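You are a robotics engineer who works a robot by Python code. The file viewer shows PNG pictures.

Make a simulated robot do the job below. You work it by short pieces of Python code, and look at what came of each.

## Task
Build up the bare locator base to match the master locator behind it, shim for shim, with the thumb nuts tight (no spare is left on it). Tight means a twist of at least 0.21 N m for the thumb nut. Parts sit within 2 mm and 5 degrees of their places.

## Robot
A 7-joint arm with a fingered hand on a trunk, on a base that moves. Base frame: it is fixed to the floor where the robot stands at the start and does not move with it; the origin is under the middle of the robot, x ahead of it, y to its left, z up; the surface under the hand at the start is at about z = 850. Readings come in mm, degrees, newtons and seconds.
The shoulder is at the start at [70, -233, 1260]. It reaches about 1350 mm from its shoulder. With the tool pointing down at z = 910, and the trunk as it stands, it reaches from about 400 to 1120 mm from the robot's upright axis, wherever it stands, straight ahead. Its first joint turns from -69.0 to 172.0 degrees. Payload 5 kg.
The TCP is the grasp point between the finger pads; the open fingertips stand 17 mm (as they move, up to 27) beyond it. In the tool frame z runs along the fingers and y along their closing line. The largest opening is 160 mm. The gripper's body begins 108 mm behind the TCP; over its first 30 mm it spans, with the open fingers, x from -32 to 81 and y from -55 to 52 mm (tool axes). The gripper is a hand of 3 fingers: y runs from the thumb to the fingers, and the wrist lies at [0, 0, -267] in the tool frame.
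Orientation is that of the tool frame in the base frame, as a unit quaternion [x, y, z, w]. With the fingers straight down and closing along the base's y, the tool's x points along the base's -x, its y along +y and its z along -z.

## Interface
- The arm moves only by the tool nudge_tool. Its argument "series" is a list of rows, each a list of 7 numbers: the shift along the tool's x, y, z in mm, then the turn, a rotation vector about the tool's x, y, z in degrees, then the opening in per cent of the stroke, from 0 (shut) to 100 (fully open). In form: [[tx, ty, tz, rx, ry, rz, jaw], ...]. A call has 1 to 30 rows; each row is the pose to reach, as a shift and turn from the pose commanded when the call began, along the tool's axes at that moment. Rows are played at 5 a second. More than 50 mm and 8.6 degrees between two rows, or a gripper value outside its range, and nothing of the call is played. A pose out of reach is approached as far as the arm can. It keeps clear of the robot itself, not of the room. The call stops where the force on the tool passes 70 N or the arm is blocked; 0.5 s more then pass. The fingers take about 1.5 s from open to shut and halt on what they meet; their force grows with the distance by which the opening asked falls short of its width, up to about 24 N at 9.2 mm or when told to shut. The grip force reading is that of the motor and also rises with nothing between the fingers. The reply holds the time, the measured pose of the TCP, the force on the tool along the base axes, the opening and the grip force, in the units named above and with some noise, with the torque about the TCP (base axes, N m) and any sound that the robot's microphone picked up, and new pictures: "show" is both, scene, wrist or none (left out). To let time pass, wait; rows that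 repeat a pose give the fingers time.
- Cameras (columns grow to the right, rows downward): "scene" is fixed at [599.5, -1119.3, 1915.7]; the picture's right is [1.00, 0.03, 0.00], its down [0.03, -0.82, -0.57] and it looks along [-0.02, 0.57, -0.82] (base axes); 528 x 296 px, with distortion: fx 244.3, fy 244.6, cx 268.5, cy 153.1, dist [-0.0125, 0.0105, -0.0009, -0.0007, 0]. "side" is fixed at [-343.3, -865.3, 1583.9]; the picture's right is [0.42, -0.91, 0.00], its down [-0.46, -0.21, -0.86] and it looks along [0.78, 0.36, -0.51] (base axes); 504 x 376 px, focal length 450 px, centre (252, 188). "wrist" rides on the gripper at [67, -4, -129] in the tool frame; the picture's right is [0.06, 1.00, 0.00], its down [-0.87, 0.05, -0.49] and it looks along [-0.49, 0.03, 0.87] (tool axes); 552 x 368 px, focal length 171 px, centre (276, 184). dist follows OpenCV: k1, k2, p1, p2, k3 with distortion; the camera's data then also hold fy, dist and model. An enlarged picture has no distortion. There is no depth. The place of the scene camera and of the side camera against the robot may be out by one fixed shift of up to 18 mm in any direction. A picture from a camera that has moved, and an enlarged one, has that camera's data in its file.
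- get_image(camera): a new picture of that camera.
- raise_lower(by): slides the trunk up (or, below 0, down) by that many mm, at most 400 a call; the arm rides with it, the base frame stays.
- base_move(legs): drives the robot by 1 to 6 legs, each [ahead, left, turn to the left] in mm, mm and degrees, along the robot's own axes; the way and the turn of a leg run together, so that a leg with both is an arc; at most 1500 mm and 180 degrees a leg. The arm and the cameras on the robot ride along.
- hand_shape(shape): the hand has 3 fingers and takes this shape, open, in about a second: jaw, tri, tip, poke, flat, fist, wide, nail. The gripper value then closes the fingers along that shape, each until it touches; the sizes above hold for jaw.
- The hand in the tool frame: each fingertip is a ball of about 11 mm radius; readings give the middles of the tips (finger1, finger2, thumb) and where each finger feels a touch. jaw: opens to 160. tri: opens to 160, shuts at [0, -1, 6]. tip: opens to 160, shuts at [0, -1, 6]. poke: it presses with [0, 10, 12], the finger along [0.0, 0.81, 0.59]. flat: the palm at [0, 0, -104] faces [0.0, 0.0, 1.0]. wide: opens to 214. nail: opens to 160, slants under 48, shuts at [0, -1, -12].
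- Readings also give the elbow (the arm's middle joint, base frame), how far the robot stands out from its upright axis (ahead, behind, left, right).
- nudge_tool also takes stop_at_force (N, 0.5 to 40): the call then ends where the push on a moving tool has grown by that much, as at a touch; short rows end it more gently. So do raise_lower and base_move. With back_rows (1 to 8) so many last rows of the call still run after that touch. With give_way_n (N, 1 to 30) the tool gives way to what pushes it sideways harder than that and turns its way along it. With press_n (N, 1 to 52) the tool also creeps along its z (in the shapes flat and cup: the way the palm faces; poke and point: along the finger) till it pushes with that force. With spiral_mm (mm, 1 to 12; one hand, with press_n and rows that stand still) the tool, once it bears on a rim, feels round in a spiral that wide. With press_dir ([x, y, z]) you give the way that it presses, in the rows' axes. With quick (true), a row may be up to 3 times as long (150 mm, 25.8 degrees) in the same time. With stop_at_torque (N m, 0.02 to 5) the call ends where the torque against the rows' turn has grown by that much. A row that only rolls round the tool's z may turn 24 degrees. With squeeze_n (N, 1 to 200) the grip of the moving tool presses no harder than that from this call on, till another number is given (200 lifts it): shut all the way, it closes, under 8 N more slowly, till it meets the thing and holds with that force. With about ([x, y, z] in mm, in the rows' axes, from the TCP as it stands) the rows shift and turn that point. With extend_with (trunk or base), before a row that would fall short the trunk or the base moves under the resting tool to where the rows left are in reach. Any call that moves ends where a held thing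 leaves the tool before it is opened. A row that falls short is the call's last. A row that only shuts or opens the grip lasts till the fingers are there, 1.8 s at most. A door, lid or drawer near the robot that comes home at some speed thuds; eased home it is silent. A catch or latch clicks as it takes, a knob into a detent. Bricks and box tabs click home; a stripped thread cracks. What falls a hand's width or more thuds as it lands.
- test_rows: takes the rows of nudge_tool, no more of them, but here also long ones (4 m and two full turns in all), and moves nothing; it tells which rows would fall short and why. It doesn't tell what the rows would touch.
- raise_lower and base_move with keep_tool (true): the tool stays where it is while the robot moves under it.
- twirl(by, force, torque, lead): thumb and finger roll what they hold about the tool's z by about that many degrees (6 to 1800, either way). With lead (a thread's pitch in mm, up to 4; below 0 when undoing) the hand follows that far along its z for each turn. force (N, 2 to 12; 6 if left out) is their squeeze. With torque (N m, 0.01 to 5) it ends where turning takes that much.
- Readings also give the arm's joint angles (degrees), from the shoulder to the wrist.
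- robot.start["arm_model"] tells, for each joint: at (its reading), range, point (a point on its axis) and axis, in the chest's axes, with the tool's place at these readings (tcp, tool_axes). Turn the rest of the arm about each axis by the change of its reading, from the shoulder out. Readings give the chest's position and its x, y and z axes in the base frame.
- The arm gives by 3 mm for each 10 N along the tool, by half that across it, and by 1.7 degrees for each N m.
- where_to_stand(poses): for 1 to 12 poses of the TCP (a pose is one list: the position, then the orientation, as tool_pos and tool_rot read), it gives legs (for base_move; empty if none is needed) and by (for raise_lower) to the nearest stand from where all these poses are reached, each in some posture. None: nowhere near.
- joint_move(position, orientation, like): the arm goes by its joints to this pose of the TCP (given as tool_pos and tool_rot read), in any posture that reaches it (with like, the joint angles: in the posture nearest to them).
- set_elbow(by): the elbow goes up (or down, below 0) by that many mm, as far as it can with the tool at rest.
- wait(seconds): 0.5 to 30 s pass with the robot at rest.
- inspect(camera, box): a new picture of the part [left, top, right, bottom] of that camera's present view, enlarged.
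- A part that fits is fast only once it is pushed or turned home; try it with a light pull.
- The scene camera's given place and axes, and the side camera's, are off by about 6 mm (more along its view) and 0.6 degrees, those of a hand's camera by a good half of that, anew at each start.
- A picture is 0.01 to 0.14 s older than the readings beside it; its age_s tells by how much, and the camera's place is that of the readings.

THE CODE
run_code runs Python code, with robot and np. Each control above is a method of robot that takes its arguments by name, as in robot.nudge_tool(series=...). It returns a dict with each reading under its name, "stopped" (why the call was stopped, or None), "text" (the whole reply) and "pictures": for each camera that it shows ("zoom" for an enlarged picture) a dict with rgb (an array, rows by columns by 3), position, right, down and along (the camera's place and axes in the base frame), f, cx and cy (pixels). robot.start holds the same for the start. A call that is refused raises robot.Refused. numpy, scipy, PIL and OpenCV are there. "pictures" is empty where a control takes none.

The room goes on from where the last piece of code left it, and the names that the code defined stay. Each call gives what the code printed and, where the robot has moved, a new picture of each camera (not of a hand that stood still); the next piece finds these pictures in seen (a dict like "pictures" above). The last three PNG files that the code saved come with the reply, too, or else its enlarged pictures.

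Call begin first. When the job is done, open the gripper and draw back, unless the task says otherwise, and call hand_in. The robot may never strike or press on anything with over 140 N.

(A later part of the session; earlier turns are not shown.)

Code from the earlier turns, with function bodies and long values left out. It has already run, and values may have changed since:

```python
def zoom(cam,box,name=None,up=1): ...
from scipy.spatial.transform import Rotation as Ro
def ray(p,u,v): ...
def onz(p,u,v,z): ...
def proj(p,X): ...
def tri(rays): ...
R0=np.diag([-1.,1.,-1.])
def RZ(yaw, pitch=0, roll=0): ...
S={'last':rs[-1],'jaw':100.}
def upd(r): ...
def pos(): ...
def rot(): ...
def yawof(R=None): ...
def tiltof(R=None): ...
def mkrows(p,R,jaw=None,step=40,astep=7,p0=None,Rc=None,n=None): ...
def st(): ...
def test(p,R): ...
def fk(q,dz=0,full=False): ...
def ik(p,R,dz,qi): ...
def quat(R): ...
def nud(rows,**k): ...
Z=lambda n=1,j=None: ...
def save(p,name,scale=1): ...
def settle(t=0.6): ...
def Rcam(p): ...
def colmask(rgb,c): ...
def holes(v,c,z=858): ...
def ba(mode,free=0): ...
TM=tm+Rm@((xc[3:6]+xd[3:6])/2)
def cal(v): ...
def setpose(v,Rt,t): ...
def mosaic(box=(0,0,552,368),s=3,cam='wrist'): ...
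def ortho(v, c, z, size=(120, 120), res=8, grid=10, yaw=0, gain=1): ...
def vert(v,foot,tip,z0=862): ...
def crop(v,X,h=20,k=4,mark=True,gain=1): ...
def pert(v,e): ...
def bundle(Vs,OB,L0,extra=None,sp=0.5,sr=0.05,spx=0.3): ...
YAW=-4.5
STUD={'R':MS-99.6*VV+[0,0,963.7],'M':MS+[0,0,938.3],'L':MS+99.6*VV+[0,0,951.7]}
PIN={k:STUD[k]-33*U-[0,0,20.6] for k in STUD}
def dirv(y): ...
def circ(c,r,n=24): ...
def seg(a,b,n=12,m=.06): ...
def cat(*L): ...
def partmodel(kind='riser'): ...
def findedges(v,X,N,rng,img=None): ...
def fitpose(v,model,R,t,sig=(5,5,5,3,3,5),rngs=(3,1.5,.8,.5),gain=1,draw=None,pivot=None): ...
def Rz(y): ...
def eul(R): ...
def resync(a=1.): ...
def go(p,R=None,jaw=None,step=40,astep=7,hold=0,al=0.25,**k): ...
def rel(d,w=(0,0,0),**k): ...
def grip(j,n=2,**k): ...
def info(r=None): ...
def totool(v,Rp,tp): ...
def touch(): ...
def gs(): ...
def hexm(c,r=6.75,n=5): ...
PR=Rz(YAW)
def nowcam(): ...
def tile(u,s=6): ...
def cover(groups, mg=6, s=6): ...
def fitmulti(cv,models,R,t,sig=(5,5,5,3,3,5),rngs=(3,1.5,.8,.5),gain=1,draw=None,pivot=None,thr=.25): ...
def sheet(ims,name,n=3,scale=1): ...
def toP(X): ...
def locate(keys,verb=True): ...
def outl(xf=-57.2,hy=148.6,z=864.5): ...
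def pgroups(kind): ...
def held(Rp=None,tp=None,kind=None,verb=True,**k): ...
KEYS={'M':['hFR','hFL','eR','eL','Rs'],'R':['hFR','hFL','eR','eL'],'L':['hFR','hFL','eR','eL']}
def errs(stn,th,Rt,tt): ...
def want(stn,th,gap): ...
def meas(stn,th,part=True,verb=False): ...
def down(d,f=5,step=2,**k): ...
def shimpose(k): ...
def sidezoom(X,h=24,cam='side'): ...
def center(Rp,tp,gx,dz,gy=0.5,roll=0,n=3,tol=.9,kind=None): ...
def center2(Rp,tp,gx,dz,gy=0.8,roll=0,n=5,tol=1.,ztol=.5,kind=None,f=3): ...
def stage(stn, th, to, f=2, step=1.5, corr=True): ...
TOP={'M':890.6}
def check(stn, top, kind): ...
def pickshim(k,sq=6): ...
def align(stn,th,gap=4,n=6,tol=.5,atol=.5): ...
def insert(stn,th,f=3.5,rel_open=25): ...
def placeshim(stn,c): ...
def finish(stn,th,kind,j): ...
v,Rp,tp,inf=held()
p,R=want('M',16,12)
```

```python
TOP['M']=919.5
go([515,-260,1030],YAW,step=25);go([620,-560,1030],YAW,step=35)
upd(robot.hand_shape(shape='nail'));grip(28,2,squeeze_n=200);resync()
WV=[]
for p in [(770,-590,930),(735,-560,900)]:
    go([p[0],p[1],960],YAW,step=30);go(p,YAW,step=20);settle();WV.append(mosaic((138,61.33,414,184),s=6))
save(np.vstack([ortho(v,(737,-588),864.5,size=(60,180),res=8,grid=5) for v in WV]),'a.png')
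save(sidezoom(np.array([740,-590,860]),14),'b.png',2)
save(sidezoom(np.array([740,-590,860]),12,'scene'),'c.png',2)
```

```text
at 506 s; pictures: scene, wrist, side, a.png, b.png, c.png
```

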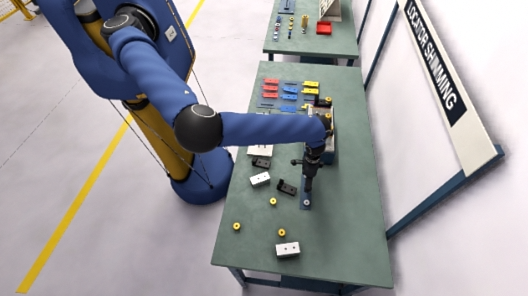

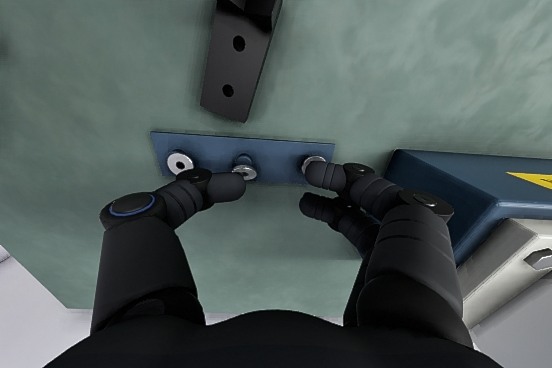

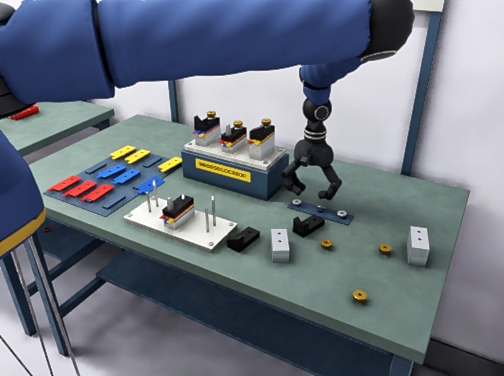

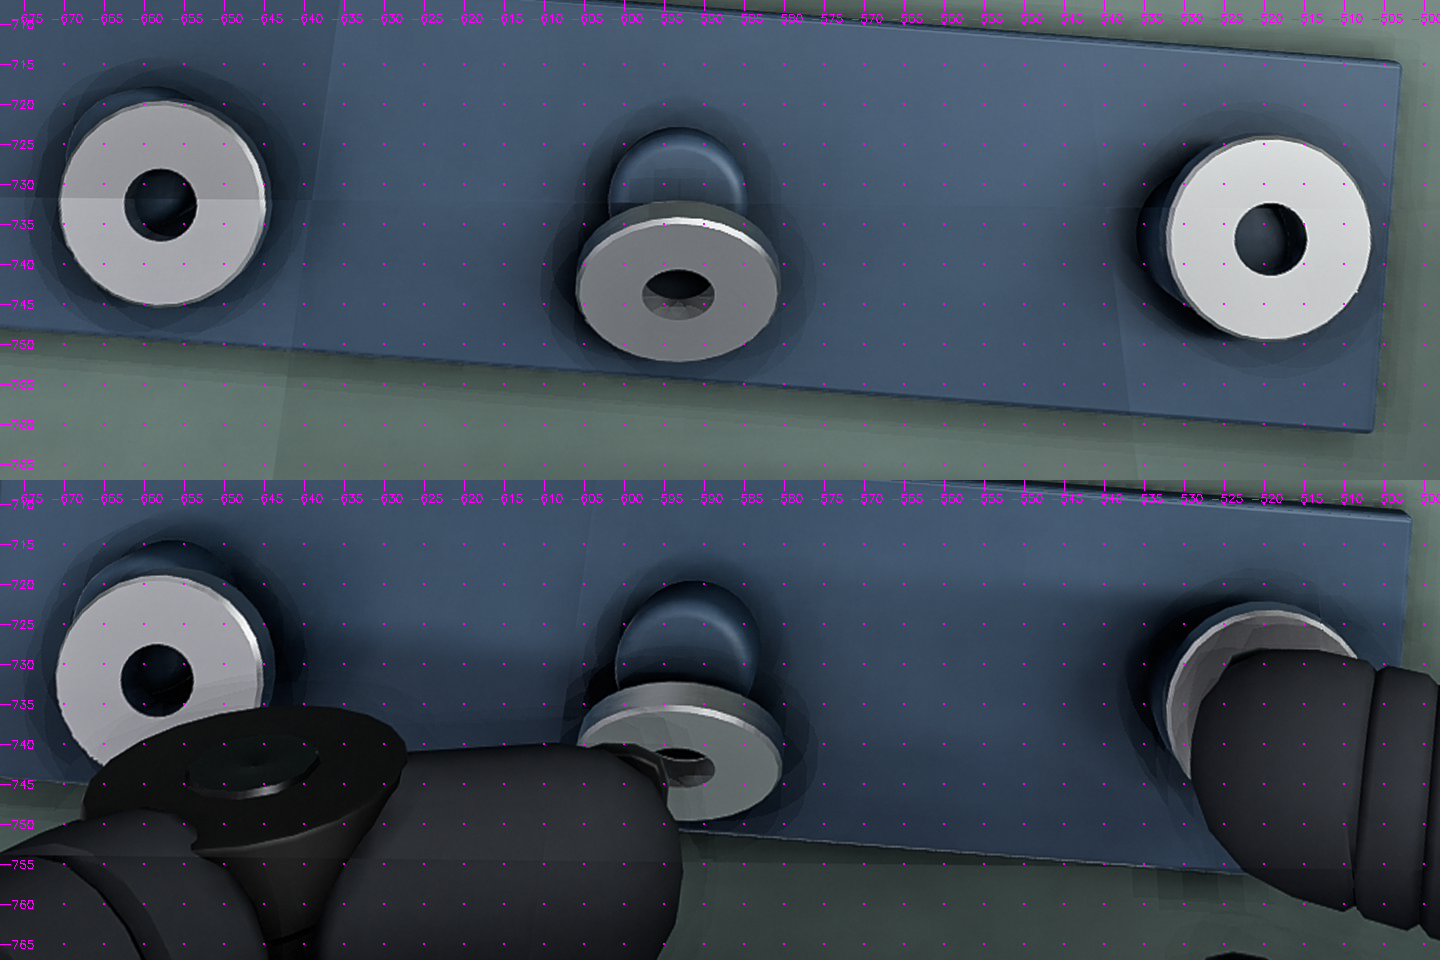

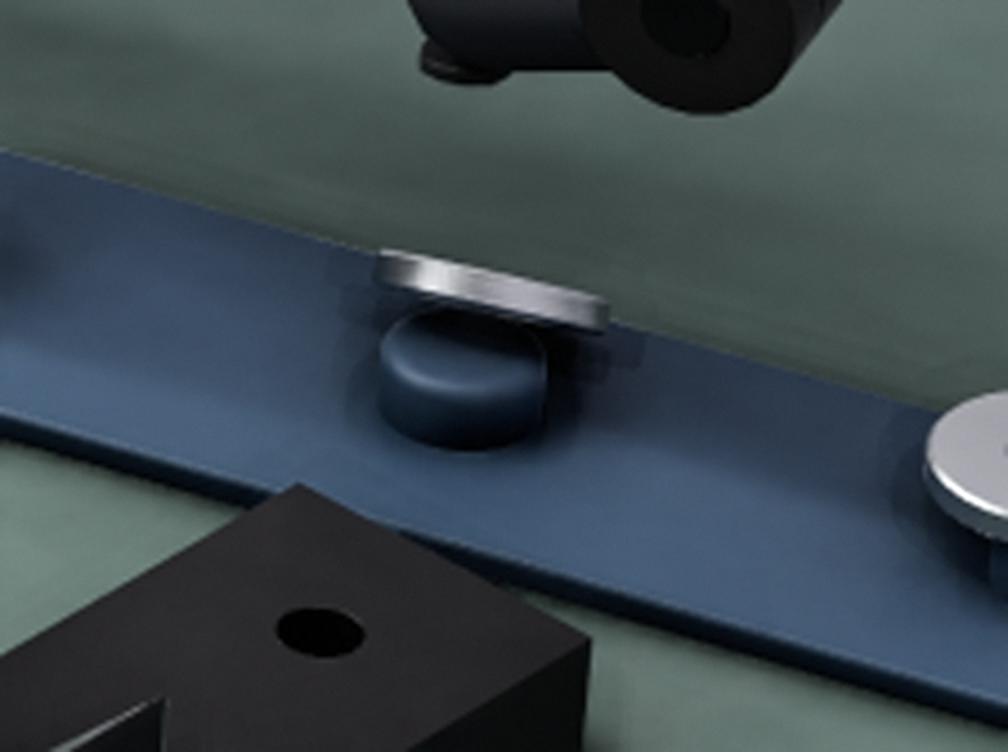

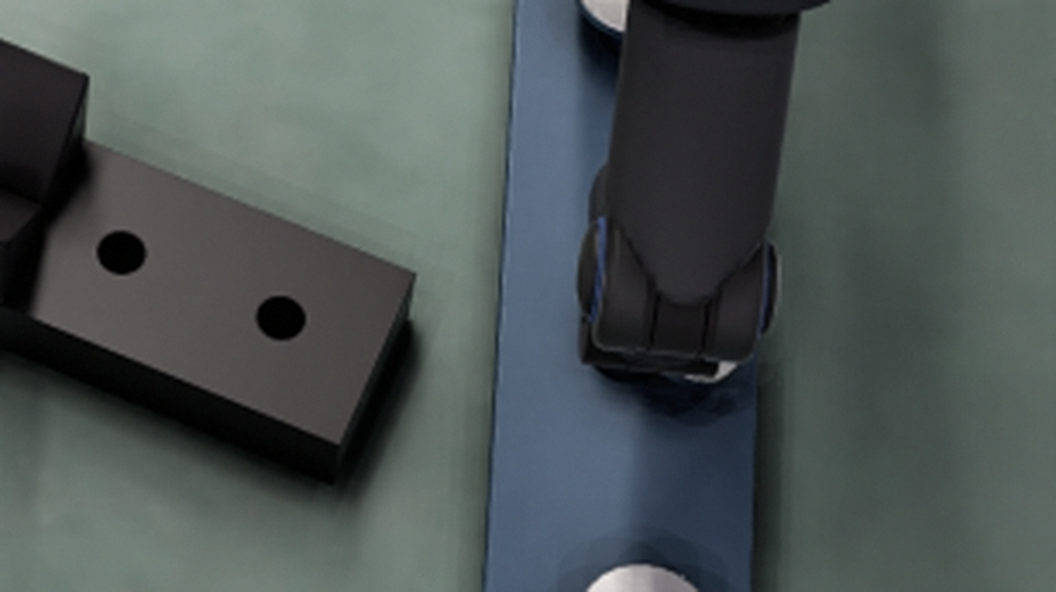

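```python
WM=[circ((0,0,0),12.7,48),circ((0,0,0),4.5,24)]
for v in WV:
    for c in ([732.3,-658,864.5],[736.8,-519.2,864.5]):
        R_,t_,inf=fitpose(v,cat(*WM),np.eye(3),np.array(c),sig=(3,3,.05,.05,.05,.01),rngs=(1.5,.8,.5))
        print(t_,inf['inl'],np.median(inf['e'][:48]).round(2),np.median(inf['e'][48:]).round(2))
def disc(c=None,M=None,R=None,sig=(3,3,2,.3,.3,.01),verb=True,rngs=(2.5,1.2,.6,.5),gain=1):
    M=S['M'] if M is None else M;S['M']=M
    if c is None: c=pos()+rot()@S['ht'];R=rot()@S['hR']
    if R is None: R=np.eye(3)
    Xa=cat(*M);cv=cover([(Xa[0]@R.T+c,None)],s=6);v=cv[0][0]
    Rp,tp,inf=fitmulti(cv,[Xa],R,c,sig=sig,rngs=rngs,draw='held',gain=gain)
    S['hR']=v['Rt'].T@Rp;S['ht']=v['Rt'].T@(tp-v['t'])
    if verb: print('  disc',tp,'normal',np.degrees(Rp[:2,2]),'in tool',S['ht'],inf['inl'],inf['rms'],'by reading dz %.1f'%(pos()[2]-tp[2]))
    return v,Rp,tp,inf
c=np.array([732.3,-658,864.5]);grip(14,1)
go(c+[0,0,40],YAW,step=25);go(c+[0,-1.5,14],YAW,step=12);settle()
v,Rp,tp,inf=disc(c,WM);sheet(S['held'],'a.png',scale=2)
```

```text
[ 732.53 -657.69  864.51] 0.89 -0.14 -0.02
[ 736.89 -519.38  864.5 ] 0.86 0.04 -0.01
[ 732.06 -658.26  864.5 ] 0.56 -0.19 -0.03
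[ 735.93 -519.41  864.5 ] 0.44 -0.07 -0.02
  disc [ 730.42 -657.8   865.8 ] normal [0.05 0.02] in tool [ 1.33  1.81 12.06] 0.89 0.108 by reading dz 11.6
at 511 s; pictures: scene, wrist, side, a.png
```

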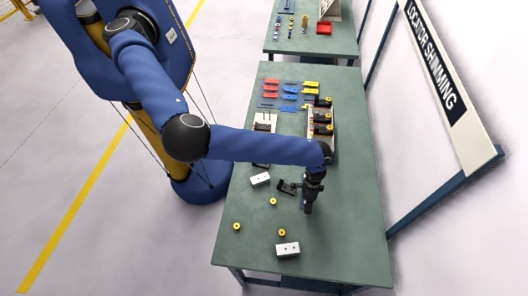

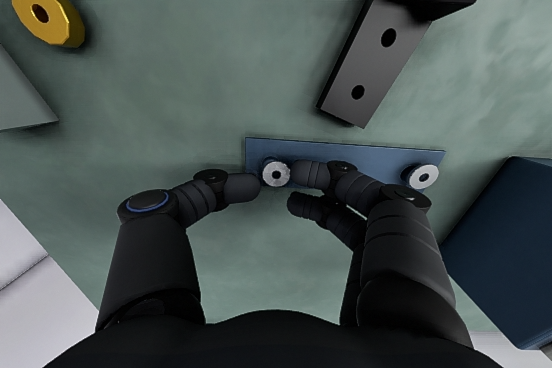

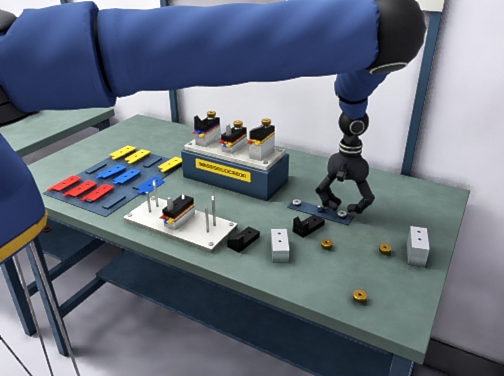

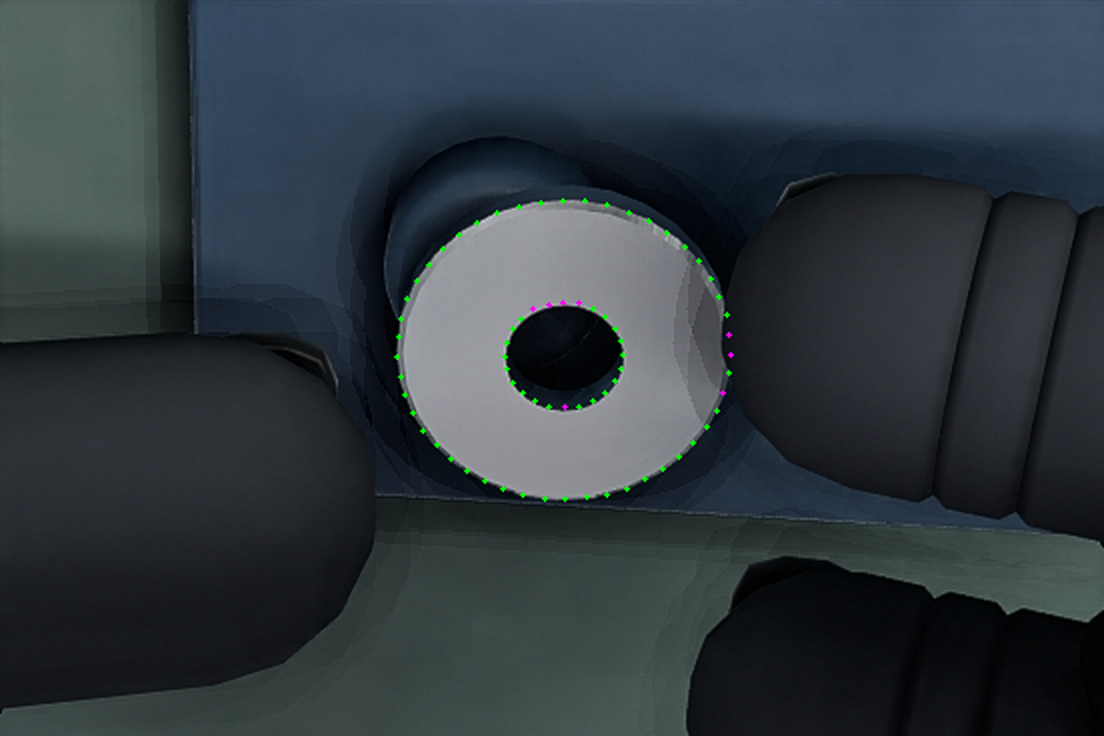

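```python
def centerd(c,M,dz,gy=-1.5,gx=0,n=5,tol=.7,ztol=.5,f=3,R=None,sz=.3,gain=1):
    R=S['cR'] if R is None else R;c=np.array(c,float)
    for i in range(n+1):
        v,Rp,tp,inf=disc(c,M,sig=(3,3,sz,.2,.2,.01),gain=gain);c[:2]=tp[:2]
        if inf['inl']<.3: raise Exception('not found')
        T=tp+R@[-gx,gy,-dz];d=T-v['t'];w=Ro.from_matrix(R@v['Rt'].T).as_rotvec(degrees=True)
        if (np.hypot(*d[:2])<tol and abs(d[2])<ztol and np.linalg.norm(w)<.7) or i==n: break
        r=rel(d*(1 if np.linalg.norm(d)>2.5 else .75),w*.7,step=3,stop_at_force=f);settle(.5)
        if r['stopped']: gs()
    return v,Rp,tp,inf
c=np.array([732,-658,864.2])
v,Rp,tp,inf=centerd(c,WM,5,R=RZ(YAW),n=2,ztol=1.5)
v,Rp,tp,inf=centerd(c,WM,-1.5,R=RZ(YAW))
ims=[S['held'][0]]
grip(0,3,squeeze_n=4);gs();v,Rp,tp,inf=disc(sig=(3,3,.5,2,2,.01));ims+=S['held'];sheet(ims,'a.png',scale=1.5)
save(sidezoom(pos(),14),'b.png',2)
```

```text
disc [ 730.85 -657.8   864.97] normal [-0.17 -0.03] in tool [ 0.9   1.84 12.88] 0.92 0.128 by reading dz 12.4
  disc [ 731.76 -657.91  864.19] normal [ 0.08 -0.12] in tool [-0.27  1.95  6.3 ] 0.82 0.126 by reading dz 5.7
  disc [ 731.78 -657.87  864.15] normal [ 0.09 -0.15] in tool [-0.28  1.99  6.34] 0.81 0.127 by reading dz 5.7
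  disc [ 732.59 -658.84  863.86] normal [ 0.08 -0.04] in tool [-0.33  1.75 -1.42] 0.86 0.112 by reading dz -2.0
  grip 0 12.2 3.8 [[15.2, 16.0, -11.2], [-14.9, 18.2, -10.5], [-0.2, -19.5, -13.3]] [[8.8, 8.7, -1.3], [-8.8, 9.9, -1.7], [2.2, -10.7, -2.0]] [0.05, -0.18, 0.26]
  disc [ 732.85 -658.79  864.04] normal [-0.62  0.19] in tool [-0.63  1.88 -1.39] 0.67 0.109 by reading dz -1.9
at 515 s; pictures: scene, wrist, side, a.png, b.png
```

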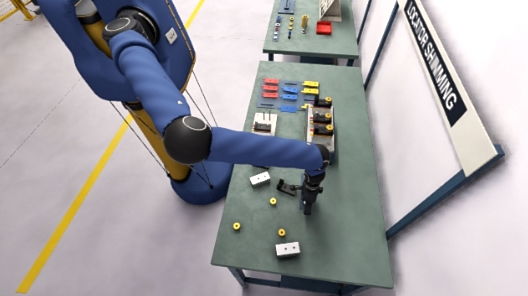

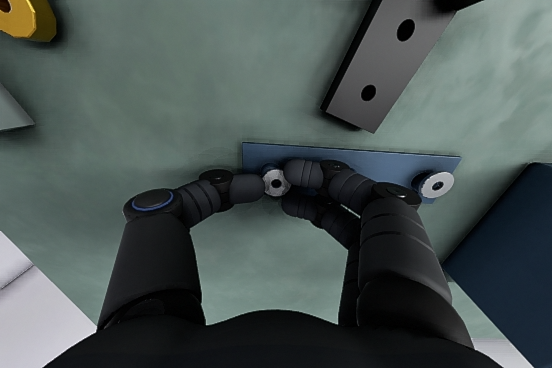

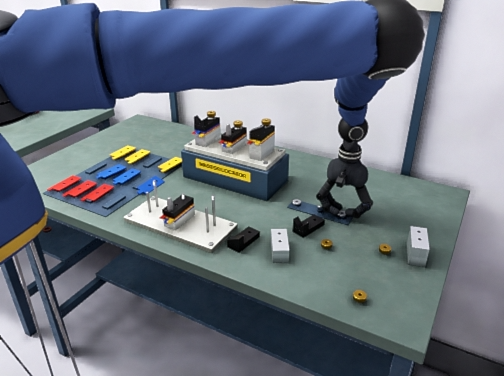

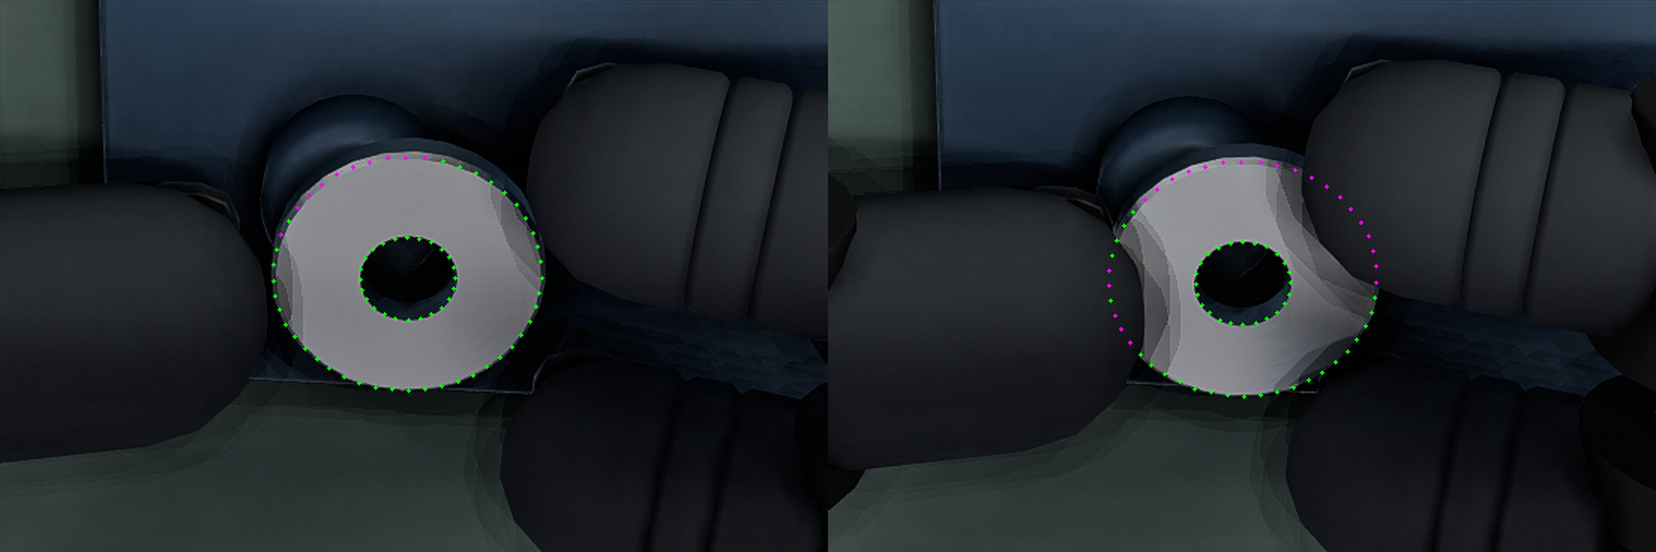

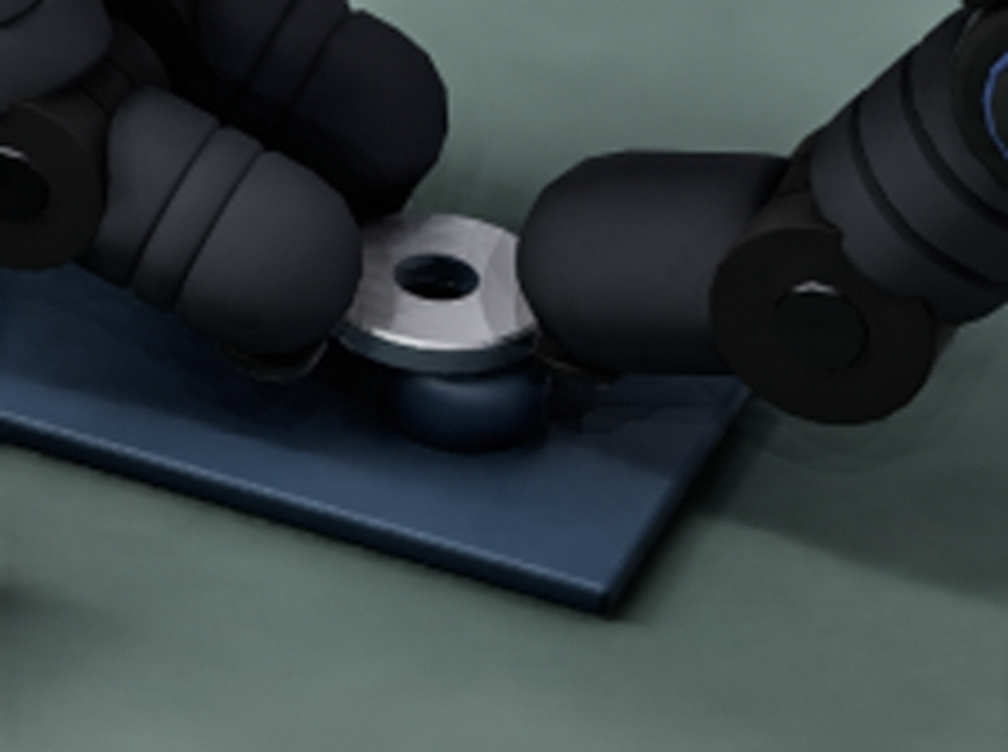

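```python
rel([0,0,8],step=3);gs();disc(sig=(2,2,.3,2,2,.01))
rel([0,0,40],step=10);go([700,-620,1020],YAW,step=25);go([560,-430,1020],YAW,step=30);go([STUD['M'][0],STUD['M'][1],1020],YAW,step=30);gs()
def dmeas(stn,th,sz=.3):
    v,Rp,tp,inf=disc(sig=(2,2,sz,1.5,1.5,.01),verb=False)
    Rt,tt,inf2,cv=locate(KEYS[stn],verb=False);Rp=Rt@S['hR'];tp=tt+Rt@S['ht']
    es=PR.T@(tp+Rp@[0,0,-th]-STUD[stn]);print('  err',es,'tilt',np.degrees((PR.T@Rp)[:2,2]),'in tool',S['ht'],inf['inl'],'| loc',tt-pos(),int(inf2['ok'].sum()),'F',S['last'].get('mean force',S['last']['wrist_force']))
    S['m']=(Rt,tt,es,es,np.degrees((PR.T@Rp)[:2,2]));return S['m']
def dalign(stn,th,gap=3,n=7,tol=.45,R=None):
    R=RZ(YAW) if R is None else R
    for i in range(n+1):
        Rt,tt,es,_,a=dmeas(stn,th);w=Ro.from_matrix(R@Rt.T).as_rotvec(degrees=True)
        if np.hypot(*es[:2])<tol and abs(es[2]-gap)<1.5 and np.linalg.norm(w)<.7: return True
        if i==n: return np.hypot(*es[:2])<1
        d=PR@(np.array([0,0,gap])-es);rel(d*(1 if np.linalg.norm(d)>2.5 else .7),w*.7,step=8);settle(.5)
go(STUD['M']+[0,-1.8,18],YAW,step=15);settle()
print(dalign('M',4));gs();sheet(S['held'],'a.png',scale=1.5)
```

```text
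grip 0 12.2 4.2 [[15.2, 16.0, -11.2], [-14.9, 18.2, -10.5], [-0.2, -19.5, -13.3]] [[9.2, 8.6, -0.6], [-8.3, 10.8, -2.6], [3.6, -10.9, -1.4]] [-0.2, 0.0, -0.6]
  disc [ 732.97 -658.72  870.9 ] normal [0.25 0.19] in tool [-0.82  1.91 -0.93] 0.65 0.113 by reading dz -1.5
  grip 0 12.2 3.8 [[15.2, 16.0, -11.2], [-14.9, 18.2, -10.5], [-0.2, -19.5, -13.3]] [[8.9, 9.1, -1.0], [-9.2, 10.6, -1.1], [3.2, -11.5, -2.1]] [0.3, -0.4, 0.7]
  err [ 0.5   0.16 14.05] tilt [ 1.07 -0.61] in tool [-1.42  2.02 -0.27] 0.71 | loc [-0.39  0.47  0.97] 94 F [0.23, -0.07, -0.2]
  err [0.5  0.84 3.25] tilt [ 3.15 -2.  ] in tool [-1.74  1.74 -0.08] 0.67 | loc [-0.59 -0.05  0.85] 94 F [0.02, -0.01, -0.03]
  err [ 1.15 -0.22  2.15] tilt [ 2.76 -2.68] in tool [-2.14  1.77  0.6 ] 0.65 | loc [-0.36 -0.41  0.73] 93 F [-0.47, 0.1, 0.22]
  err [ 0.46 -0.61  2.2 ] tilt [ 2.17 -1.93] in tool [-2.46  1.81  1.2 ] 0.65 | loc [ 0.47 -0.02  1.41] 94 F [-0.11, -0.19, -0.29]
  err [-1.46  0.02  3.88] tilt [-1.24 -2.52] in tool [-1.28  1.47  0.09] 0.68 | loc [ 0.55 -0.39 -0.42] 92 F [0.01, -0.01, 0.13]
  err [-0.62 -0.25  4.29] tilt [-0.74 -2.65] in tool [-1.11  1.6  -0.07] 0.58 | loc [-0.13 -0.78  0.62] 94 F [-0.23, 0.29, -0.11]
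  err [-0.8   0.89  3.46] tilt [-0.37 -0.49] in tool [-0.96  1.82 -0.66] 0.65 | loc [ 0.04 -0.41 -0.11] 94 F [0.17, -0.05, -0.17]
  err [ 0.44 -0.02  2.92] tilt [-0.24  0.26] in tool [-1.03  1.79 -0.54] 0.64 | loc [ 0.55 -0.94  0.38] 94 F [0.01, -0.06, -0.42]
True
  grip 0 12.4 4.6 [[15.1, 16.0, -11.5], [-15.0, 16.7, -12.9], [-0.3, -18.2, -14.2]] [[8.9, 9.1, -2.3], [-9.3, 10.4, -1.2], [3.8, -11.5, -2.9]] [0.01, -0.06, -0.42]
at 532 s; pictures: scene, wrist, side, a.png
```

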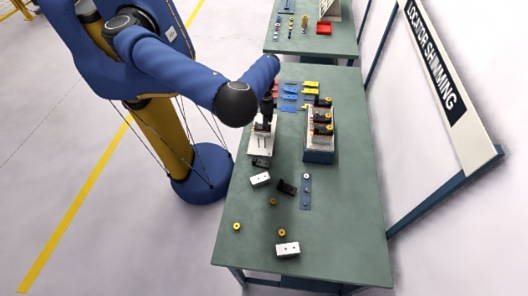

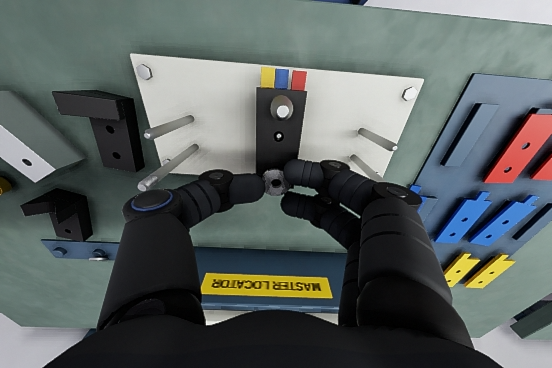

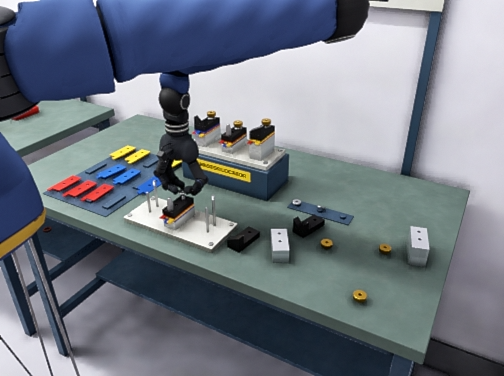

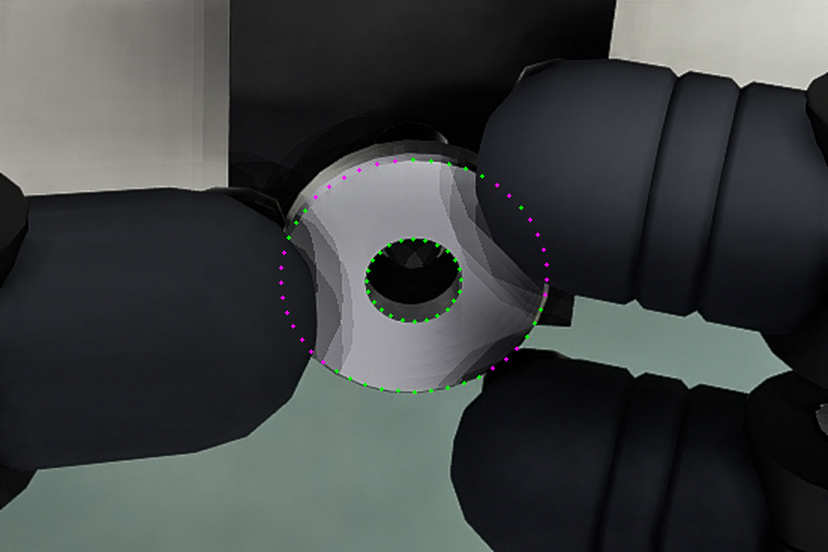

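```python
def dmeas(stn,th,sz=.15):
    ht=S['ht'].copy();cam=TM;ht=cam+(ht-cam)*(S['hz']-cam[2])/(ht[2]-cam[2]);S['ht']=ht;S['hR']=R0.copy()
    v,Rp,tp,inf=disc(sig=(2,2,sz,1.5,1.5,.01),verb=False)
    Rt,tt,inf2,cv=locate(KEYS[stn],verb=False);Rp=Rt@S['hR'];tp=tt+Rt@S['ht']
    es=PR.T@(tp+Rp@[0,0,-th]-STUD[stn]);print('  err',es,'tilt',np.degrees((PR.T@Rp)[:2,2]),'in tool',S['ht'],inf['inl'],'| loc',tt-pos(),int(inf2['ok'].sum()),'F',S['last'].get('mean force',S['last']['wrist_force']))
    S['m']=(Rt,tt,es,es,np.degrees((PR.T@Rp)[:2,2]));return S['m']
S['hz']=-1.7
def dstage(stn,th,to,f=2.5,step=1.):
    es=S['m'][2];d=np.array([0,0,to-es[2]]);d[:2]=-.6*(PR@es)[:2]*(np.hypot(*es[:2])>.3)
    r=rel(d,step=step,stop_at_force=f);settle(.5);dmeas(stn,th);return r
dmeas('M',4);ims=[]
for to in [-5,-14,-20.5]:
    r=dstage('M',4,to);ims+=S['held']
    if r['stopped']: break
gs();sheet(ims,'a.png');save(sidezoom(STUD['M'],16),'b.png',2)
```

```text
err [-0.13 -0.06  3.87] tilt [0.54 0.15] in tool [-0.53  1.76 -1.49] 0.68 | loc [ 0.55 -0.94  0.38] 94 F [0.01, -0.06, -0.42]
  err [ 0.43 -0.73 -5.  ] tilt [-0.05 -2.07] in tool [-0.3   1.02 -1.43] 0.67 | loc [-0.01 -0.19  0.37] 93 F [-0.1, -0.13, -0.27]
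  err [ -0.55   0.22 -13.64] tilt [0.23 0.67] in tool [-0.39  1.5  -1.65] 0.56 | loc [ 1.38 -0.65  0.5 ] 94 F [0.42, 0.05, 0.17]
  STOPPED: stopped in row 7: the force on the tool changed by as much as was asked; the commanded pose now lies on the row's line, as far along as the tool got
  err [  0.55   0.28 -17.98] tilt [0.33 0.46] in tool [-0.56  1.5  -2.43] 0.53 | loc [ 0.02 -0.68 -0.42] 94 F [0.57, 0.2, 0.27]
  grip 0 11.4 4.0 [[15.1, 16.0, -11.5], [-15.0, 17.0, -10.6], [-0.1, -19.4, -12.9]] [[9.1, 9.2, -1.6], [-9.6, 10.9, -1.0], [3.5, -11.1, -2.7]] [0.57, 0.2, 0.27]
at 540 s; pictures: scene, wrist, side, a.png, b.png
```

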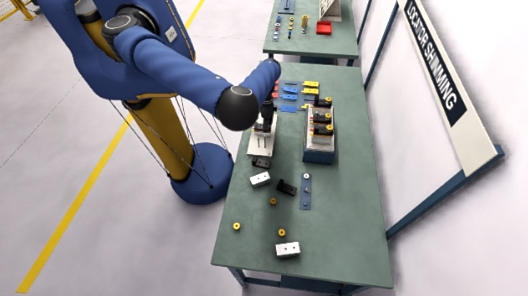

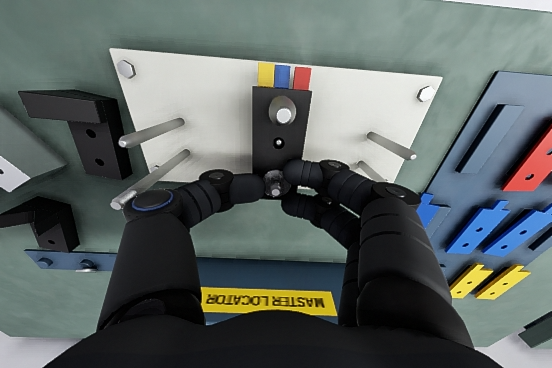

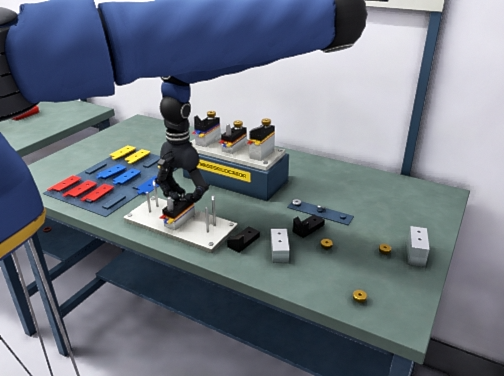

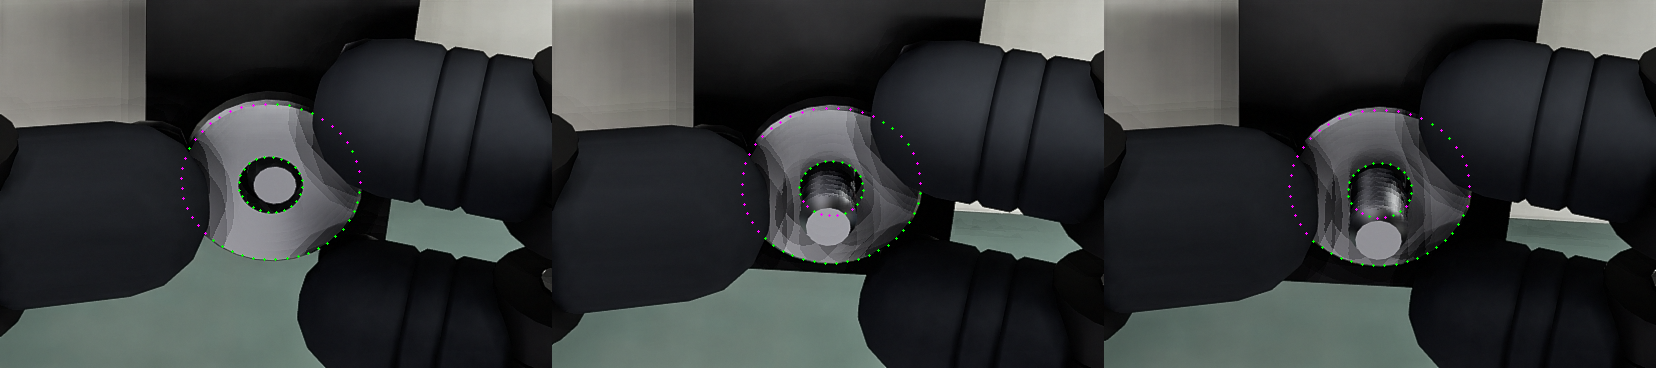

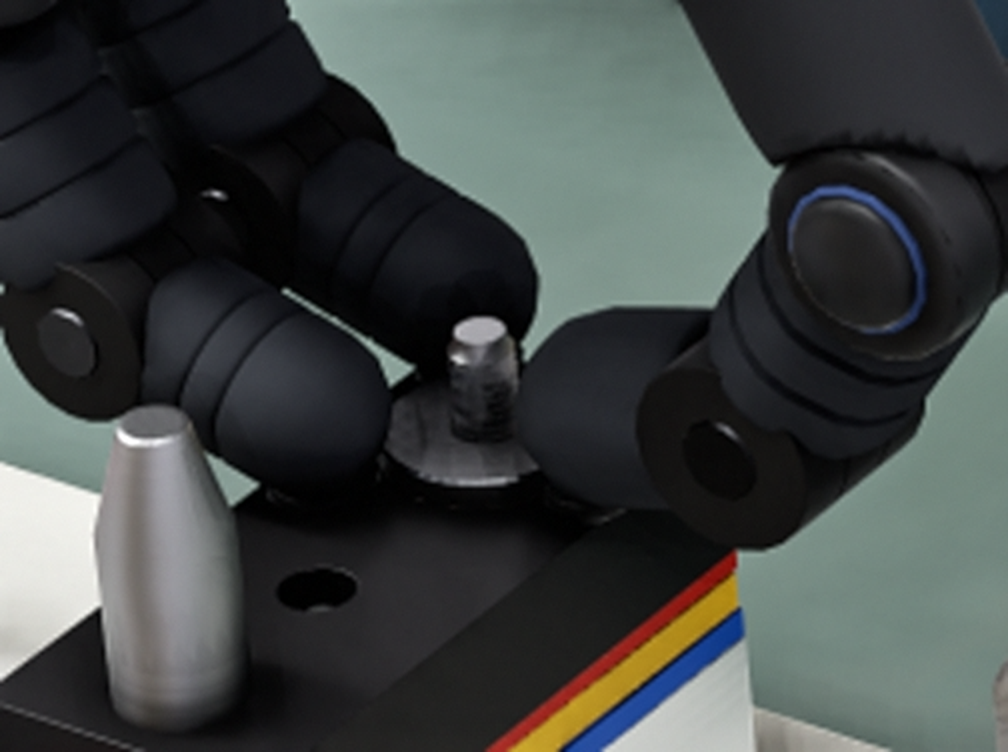

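```python
grip(14,2);rel([0,0,22],step=5,stop_at_force=5);go(STUD['M']+[0,0,80],YAW,step=20);settle()
save(sidezoom(STUD['M']-[0,0,12],14),'a.png',2)
go([560,-430,1030],YAW,step=30);go([580,-690,1020],YAW,step=35)
upd(robot.hand_shape(shape='tip'));grip(30,2,squeeze_n=200);resync()
c=np.array([620.8,-799.4,865.7])
save(sidezoom(c-[0,0,6],8),'b.png',2)
c=np.array([579.3,-657.7,865.6])
go(c+[0,0,60],YAW,step=25);go(c+[0,0,30],YAW,step=15);settle()
v=tile(proj(nowcam(),c)[0]);save(ortho(v,c,865.6,size=(50,50),res=16,grid=5),'c.png')
```

```text
at 555 s; pictures: scene, wrist, side, a.png, b.png, c.png
```

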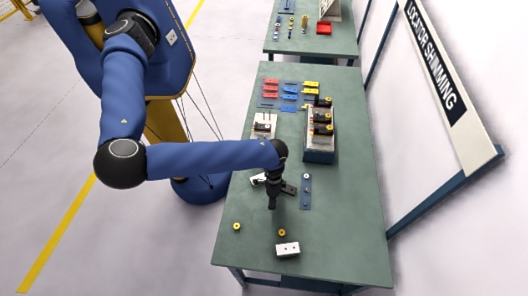

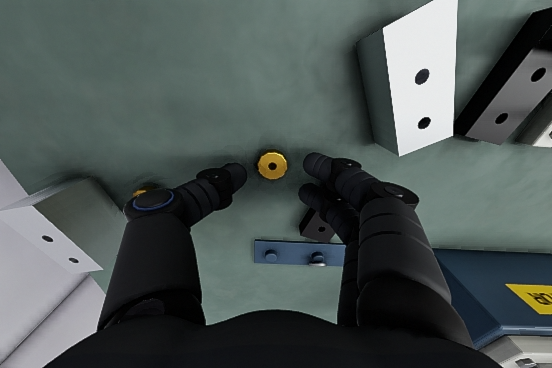

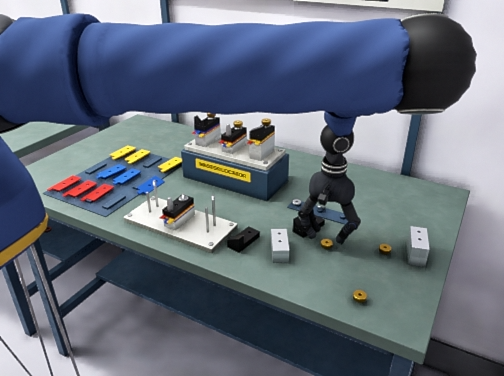

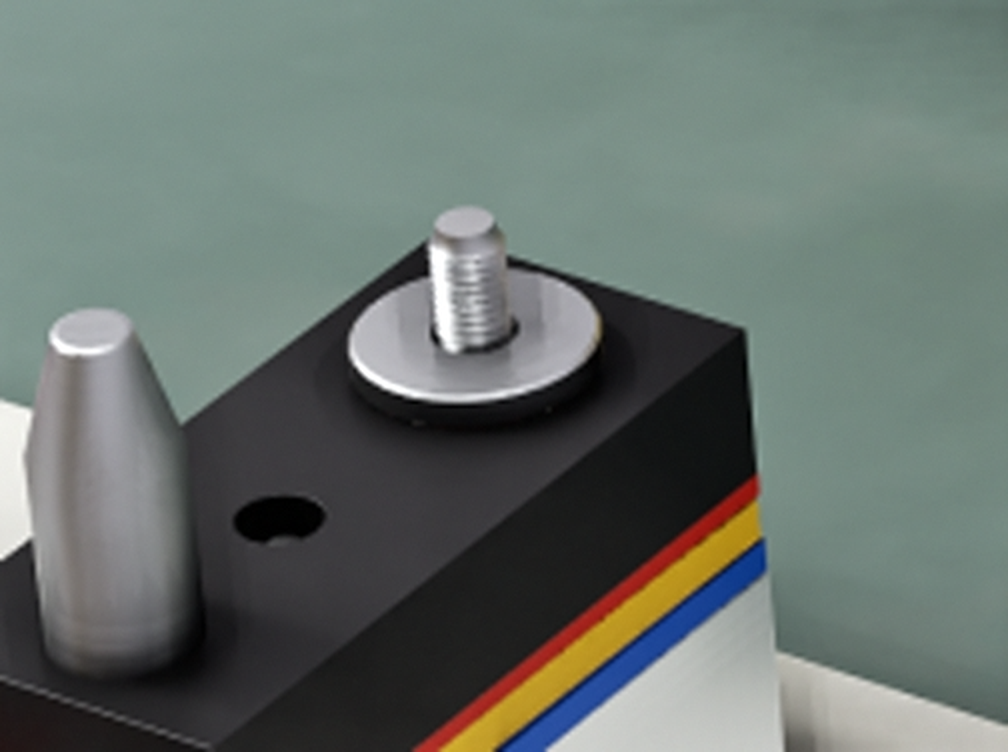

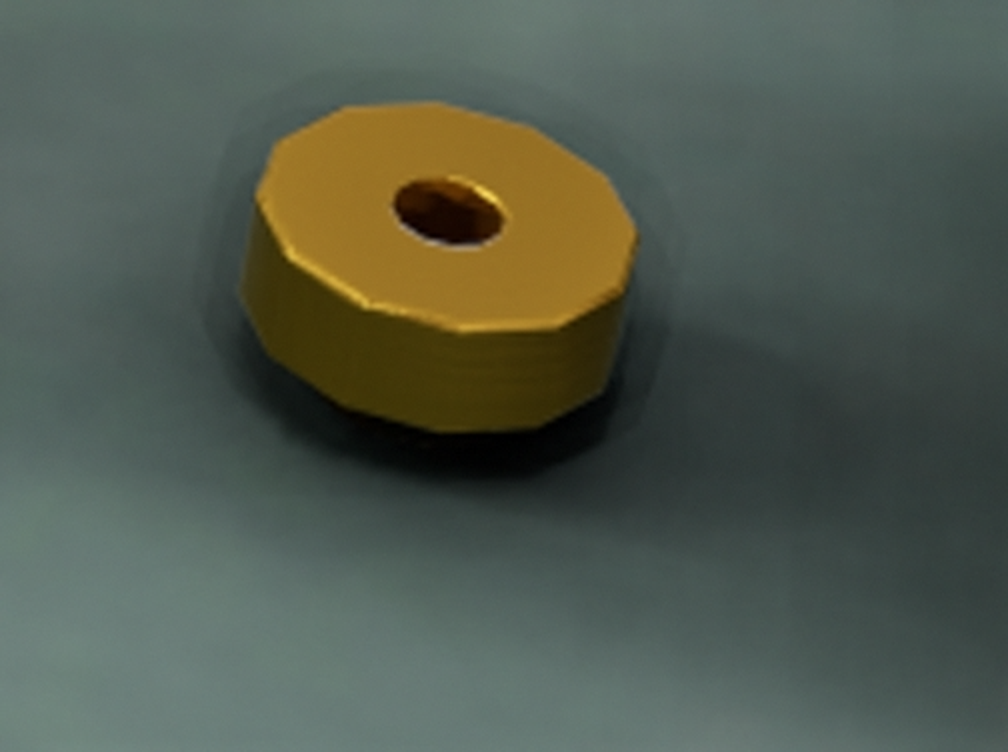

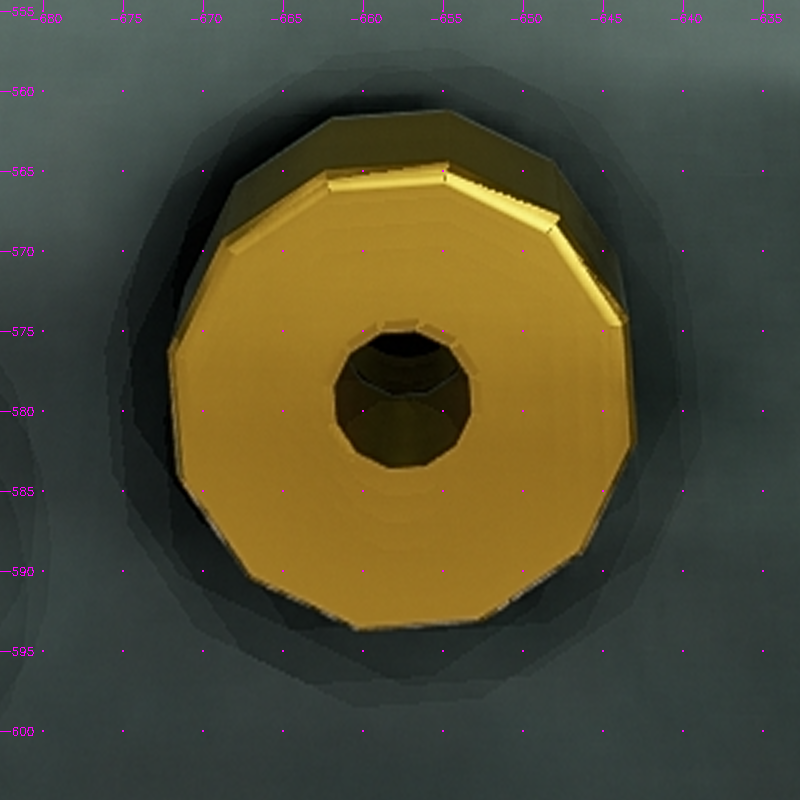

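```python
NM=[circ((0,0,-.7),14.35,36),circ((0,0,-.3),4.25,36)]
def picknut(c,yaw=YAW,sq=8):
    c=np.array(c,float);grip(21,1)
    v,Rp,tp,inf=centerd(c,NM,22,gy=-1.6,R=RZ(yaw,0,-.8),n=3,ztol=1.5)
    r=down(13,f=3,step=2)
    settle(.4);v,Rp,tp,inf=centerd(np.r_[tp[:2],c[2]],NM,8,gy=-1.6,R=RZ(yaw,0,-.8),n=2,ztol=1.5,tol=1)
    r=down(8,f=3,step=1);settle(.4);gs()
    v,Rp,tp,inf=disc(np.r_[tp[:2],c[2]],NM,sig=(3,3,.3,.2,.2,.01));S['hz']=S['ht'][2]
    grip(0,3,squeeze_n=sq);gs();v,Rp,tp,inf=disc(sig=(3,3,.3,2,2,.01));ims=S['held']
    rel([0,0,8],step=3);settle(.5);gs();v,Rp,tp,inf=disc(sig=(3,3,.3,2,2,.01));sheet(ims+S['held'],'a.png',scale=1.5)
picknut([579.3,-657.6,865.6]);save(sidezoom(pos(),14),'b.png',2)
```

```text
disc [ 579.32 -657.55  865.97] normal [-0.12  0.02] in tool [ 1.6  -2.06 28.71] 0.82 0.102 by reading dz 28.9
  disc [ 579.35 -657.47  865.79] normal [-0.05  0.  ] in tool [ 0.1   2.14 22.38] 0.78 0.078 by reading dz 22.2
Traceback (most recent call last):
  File "code71", line 12, in <module>
    picknut([579.3,-657.6,865.6]);save(sidezoom(pos(),14),'b.png',2)
    ~~~~~~~^^^^^^^^^^^^^^^^^^^^^^
  File "code71", line 7, in picknut
    settle(.4);v,Rp,tp,inf=centerd(np.r_[tp[:2],c[2]],NM,8,gy=-1.6,R=RZ(yaw,0,-.8),n=2,ztol=1.5,tol=1)
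    ~~~~~~^^^^
  File "code13", line 2, in settle
    def settle(t=0.6): return upd(robot.wait(seconds=t))
                                  ~~~~~~~~~~^^^^^^^^^^^
Refused: 0.4 is not a number from 0.5 to 30
at 559 s; pictures: scene, wrist, side, 1264_zoom.png, 1267_zoom.png
```

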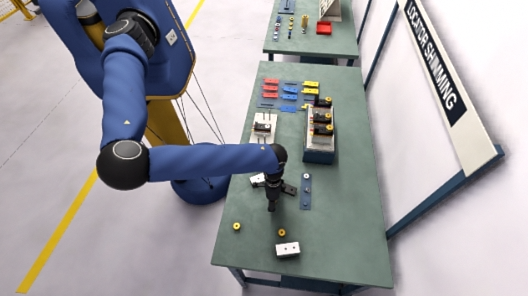

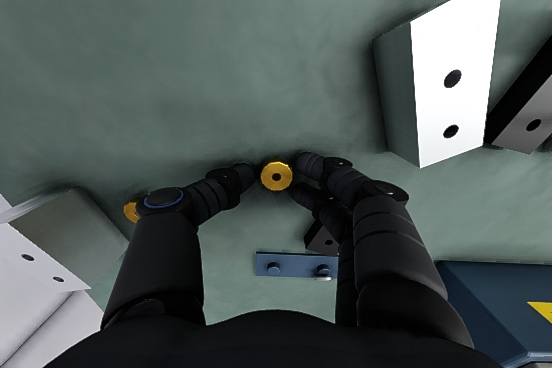

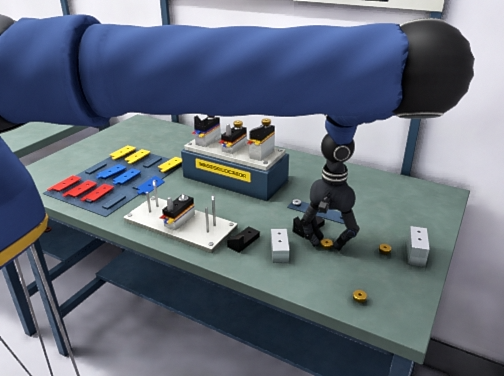

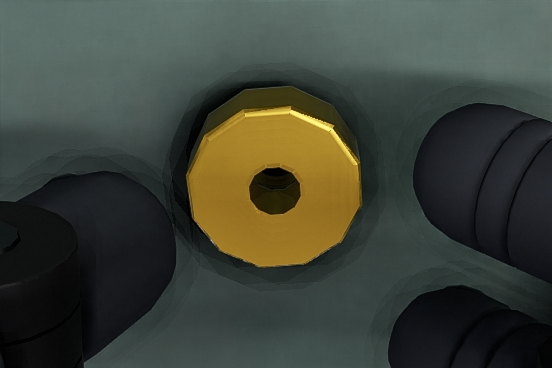

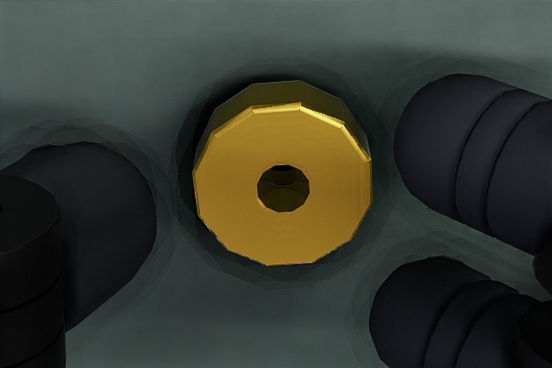

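```python
def settle(t=0.6): return upd(robot.wait(seconds=max(t,.5)))
def picknut2(c,yaw=YAW,sq=8):
    c=np.array(c,float)
    settle();v,Rp,tp,inf=centerd(c,NM,8,gy=-1.6,R=RZ(yaw,0,-.8),n=2,ztol=1.5,tol=1)
    r=down(8,f=3,step=1);settle(.4);gs()
    v,Rp,tp,inf=disc(np.r_[tp[:2],c[2]],NM,sig=(3,3,.3,.2,.2,.01));S['hz']=S['ht'][2]
    grip(0,3,squeeze_n=sq);gs();v,Rp,tp,inf=disc(sig=(3,3,.3,2,2,.01));ims=S['held']
    rel([0,0,8],step=3);settle(.5);gs();v,Rp,tp,inf=disc(sig=(3,3,.3,2,2,.01));sheet(ims+S['held'],'a.png',scale=1.5)
def picknut(c,yaw=YAW,sq=8):
    c=np.array(c,float);grip(21,1)
    v,Rp,tp,inf=centerd(c,NM,22,gy=-1.6,R=RZ(yaw,0,-.8),n=3,ztol=1.5)
    r=down(13,f=3,step=2);picknut2(np.r_[tp[:2],c[2]],yaw,sq)
picknut2([579.3,-657.6,865.6]);save(sidezoom(pos(),14),'b.png',2)
```

```text
disc [ 579.65 -658.67  865.79] normal [-0.08  0.03] in tool [0.27 2.   9.23] 0.81 0.095 by reading dz 8.6
  STOPPED: stopped in row 8: the force on the tool changed by as much as was asked; the commanded pose now lies on the row's line, as far along as the tool got
  grip 21 32.8 0.0 [[14.1, 26.9, 7.4], [-14.9, 26.1, 5.8], [-0.3, -29.5, 4.6]] None [0.08, -0.57, 0.18]
  disc [ 578.93 -658.46  865.62] normal [-0.05 -0.01] in tool [0.14 2.46 3.42] 0.79 0.081 by reading dz 4.0
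  grip 0 19.2 5.4 [[14.4, 20.1, 6.6], [-15.0, 20.3, 6.3], [0.1, -20.7, 4.6]] [[8.0, 15.0, 6.3], [-11.5, 13.2, 6.2], [2.3, -12.3, 4.9]] [-0.02, -0.22, 0.39]
  disc [ 579.63 -657.92  866.03] normal [-1.57  1.11] in tool [-0.43  3.49  3.66] 0.81 0.089 by reading dz 3.5
  grip 0 18.5 8.0 [[14.4, 20.1, 6.6], [-14.5, 20.3, 5.6], [0.1, -20.7, 4.6]] [[7.8, 14.6, 6.1], [-10.6, 13.1, 5.9], [2.5, -11.3, 5.2]] [-0.21, -0.3, -1.04]
  disc [ 579.4  -656.    872.84] normal [-1.54  1.57] in tool [-0.35  3.47  3.5 ] 0.75 0.077 by reading dz 3.8
at 565 s; pictures: scene, wrist, side, a.png, b.png
```

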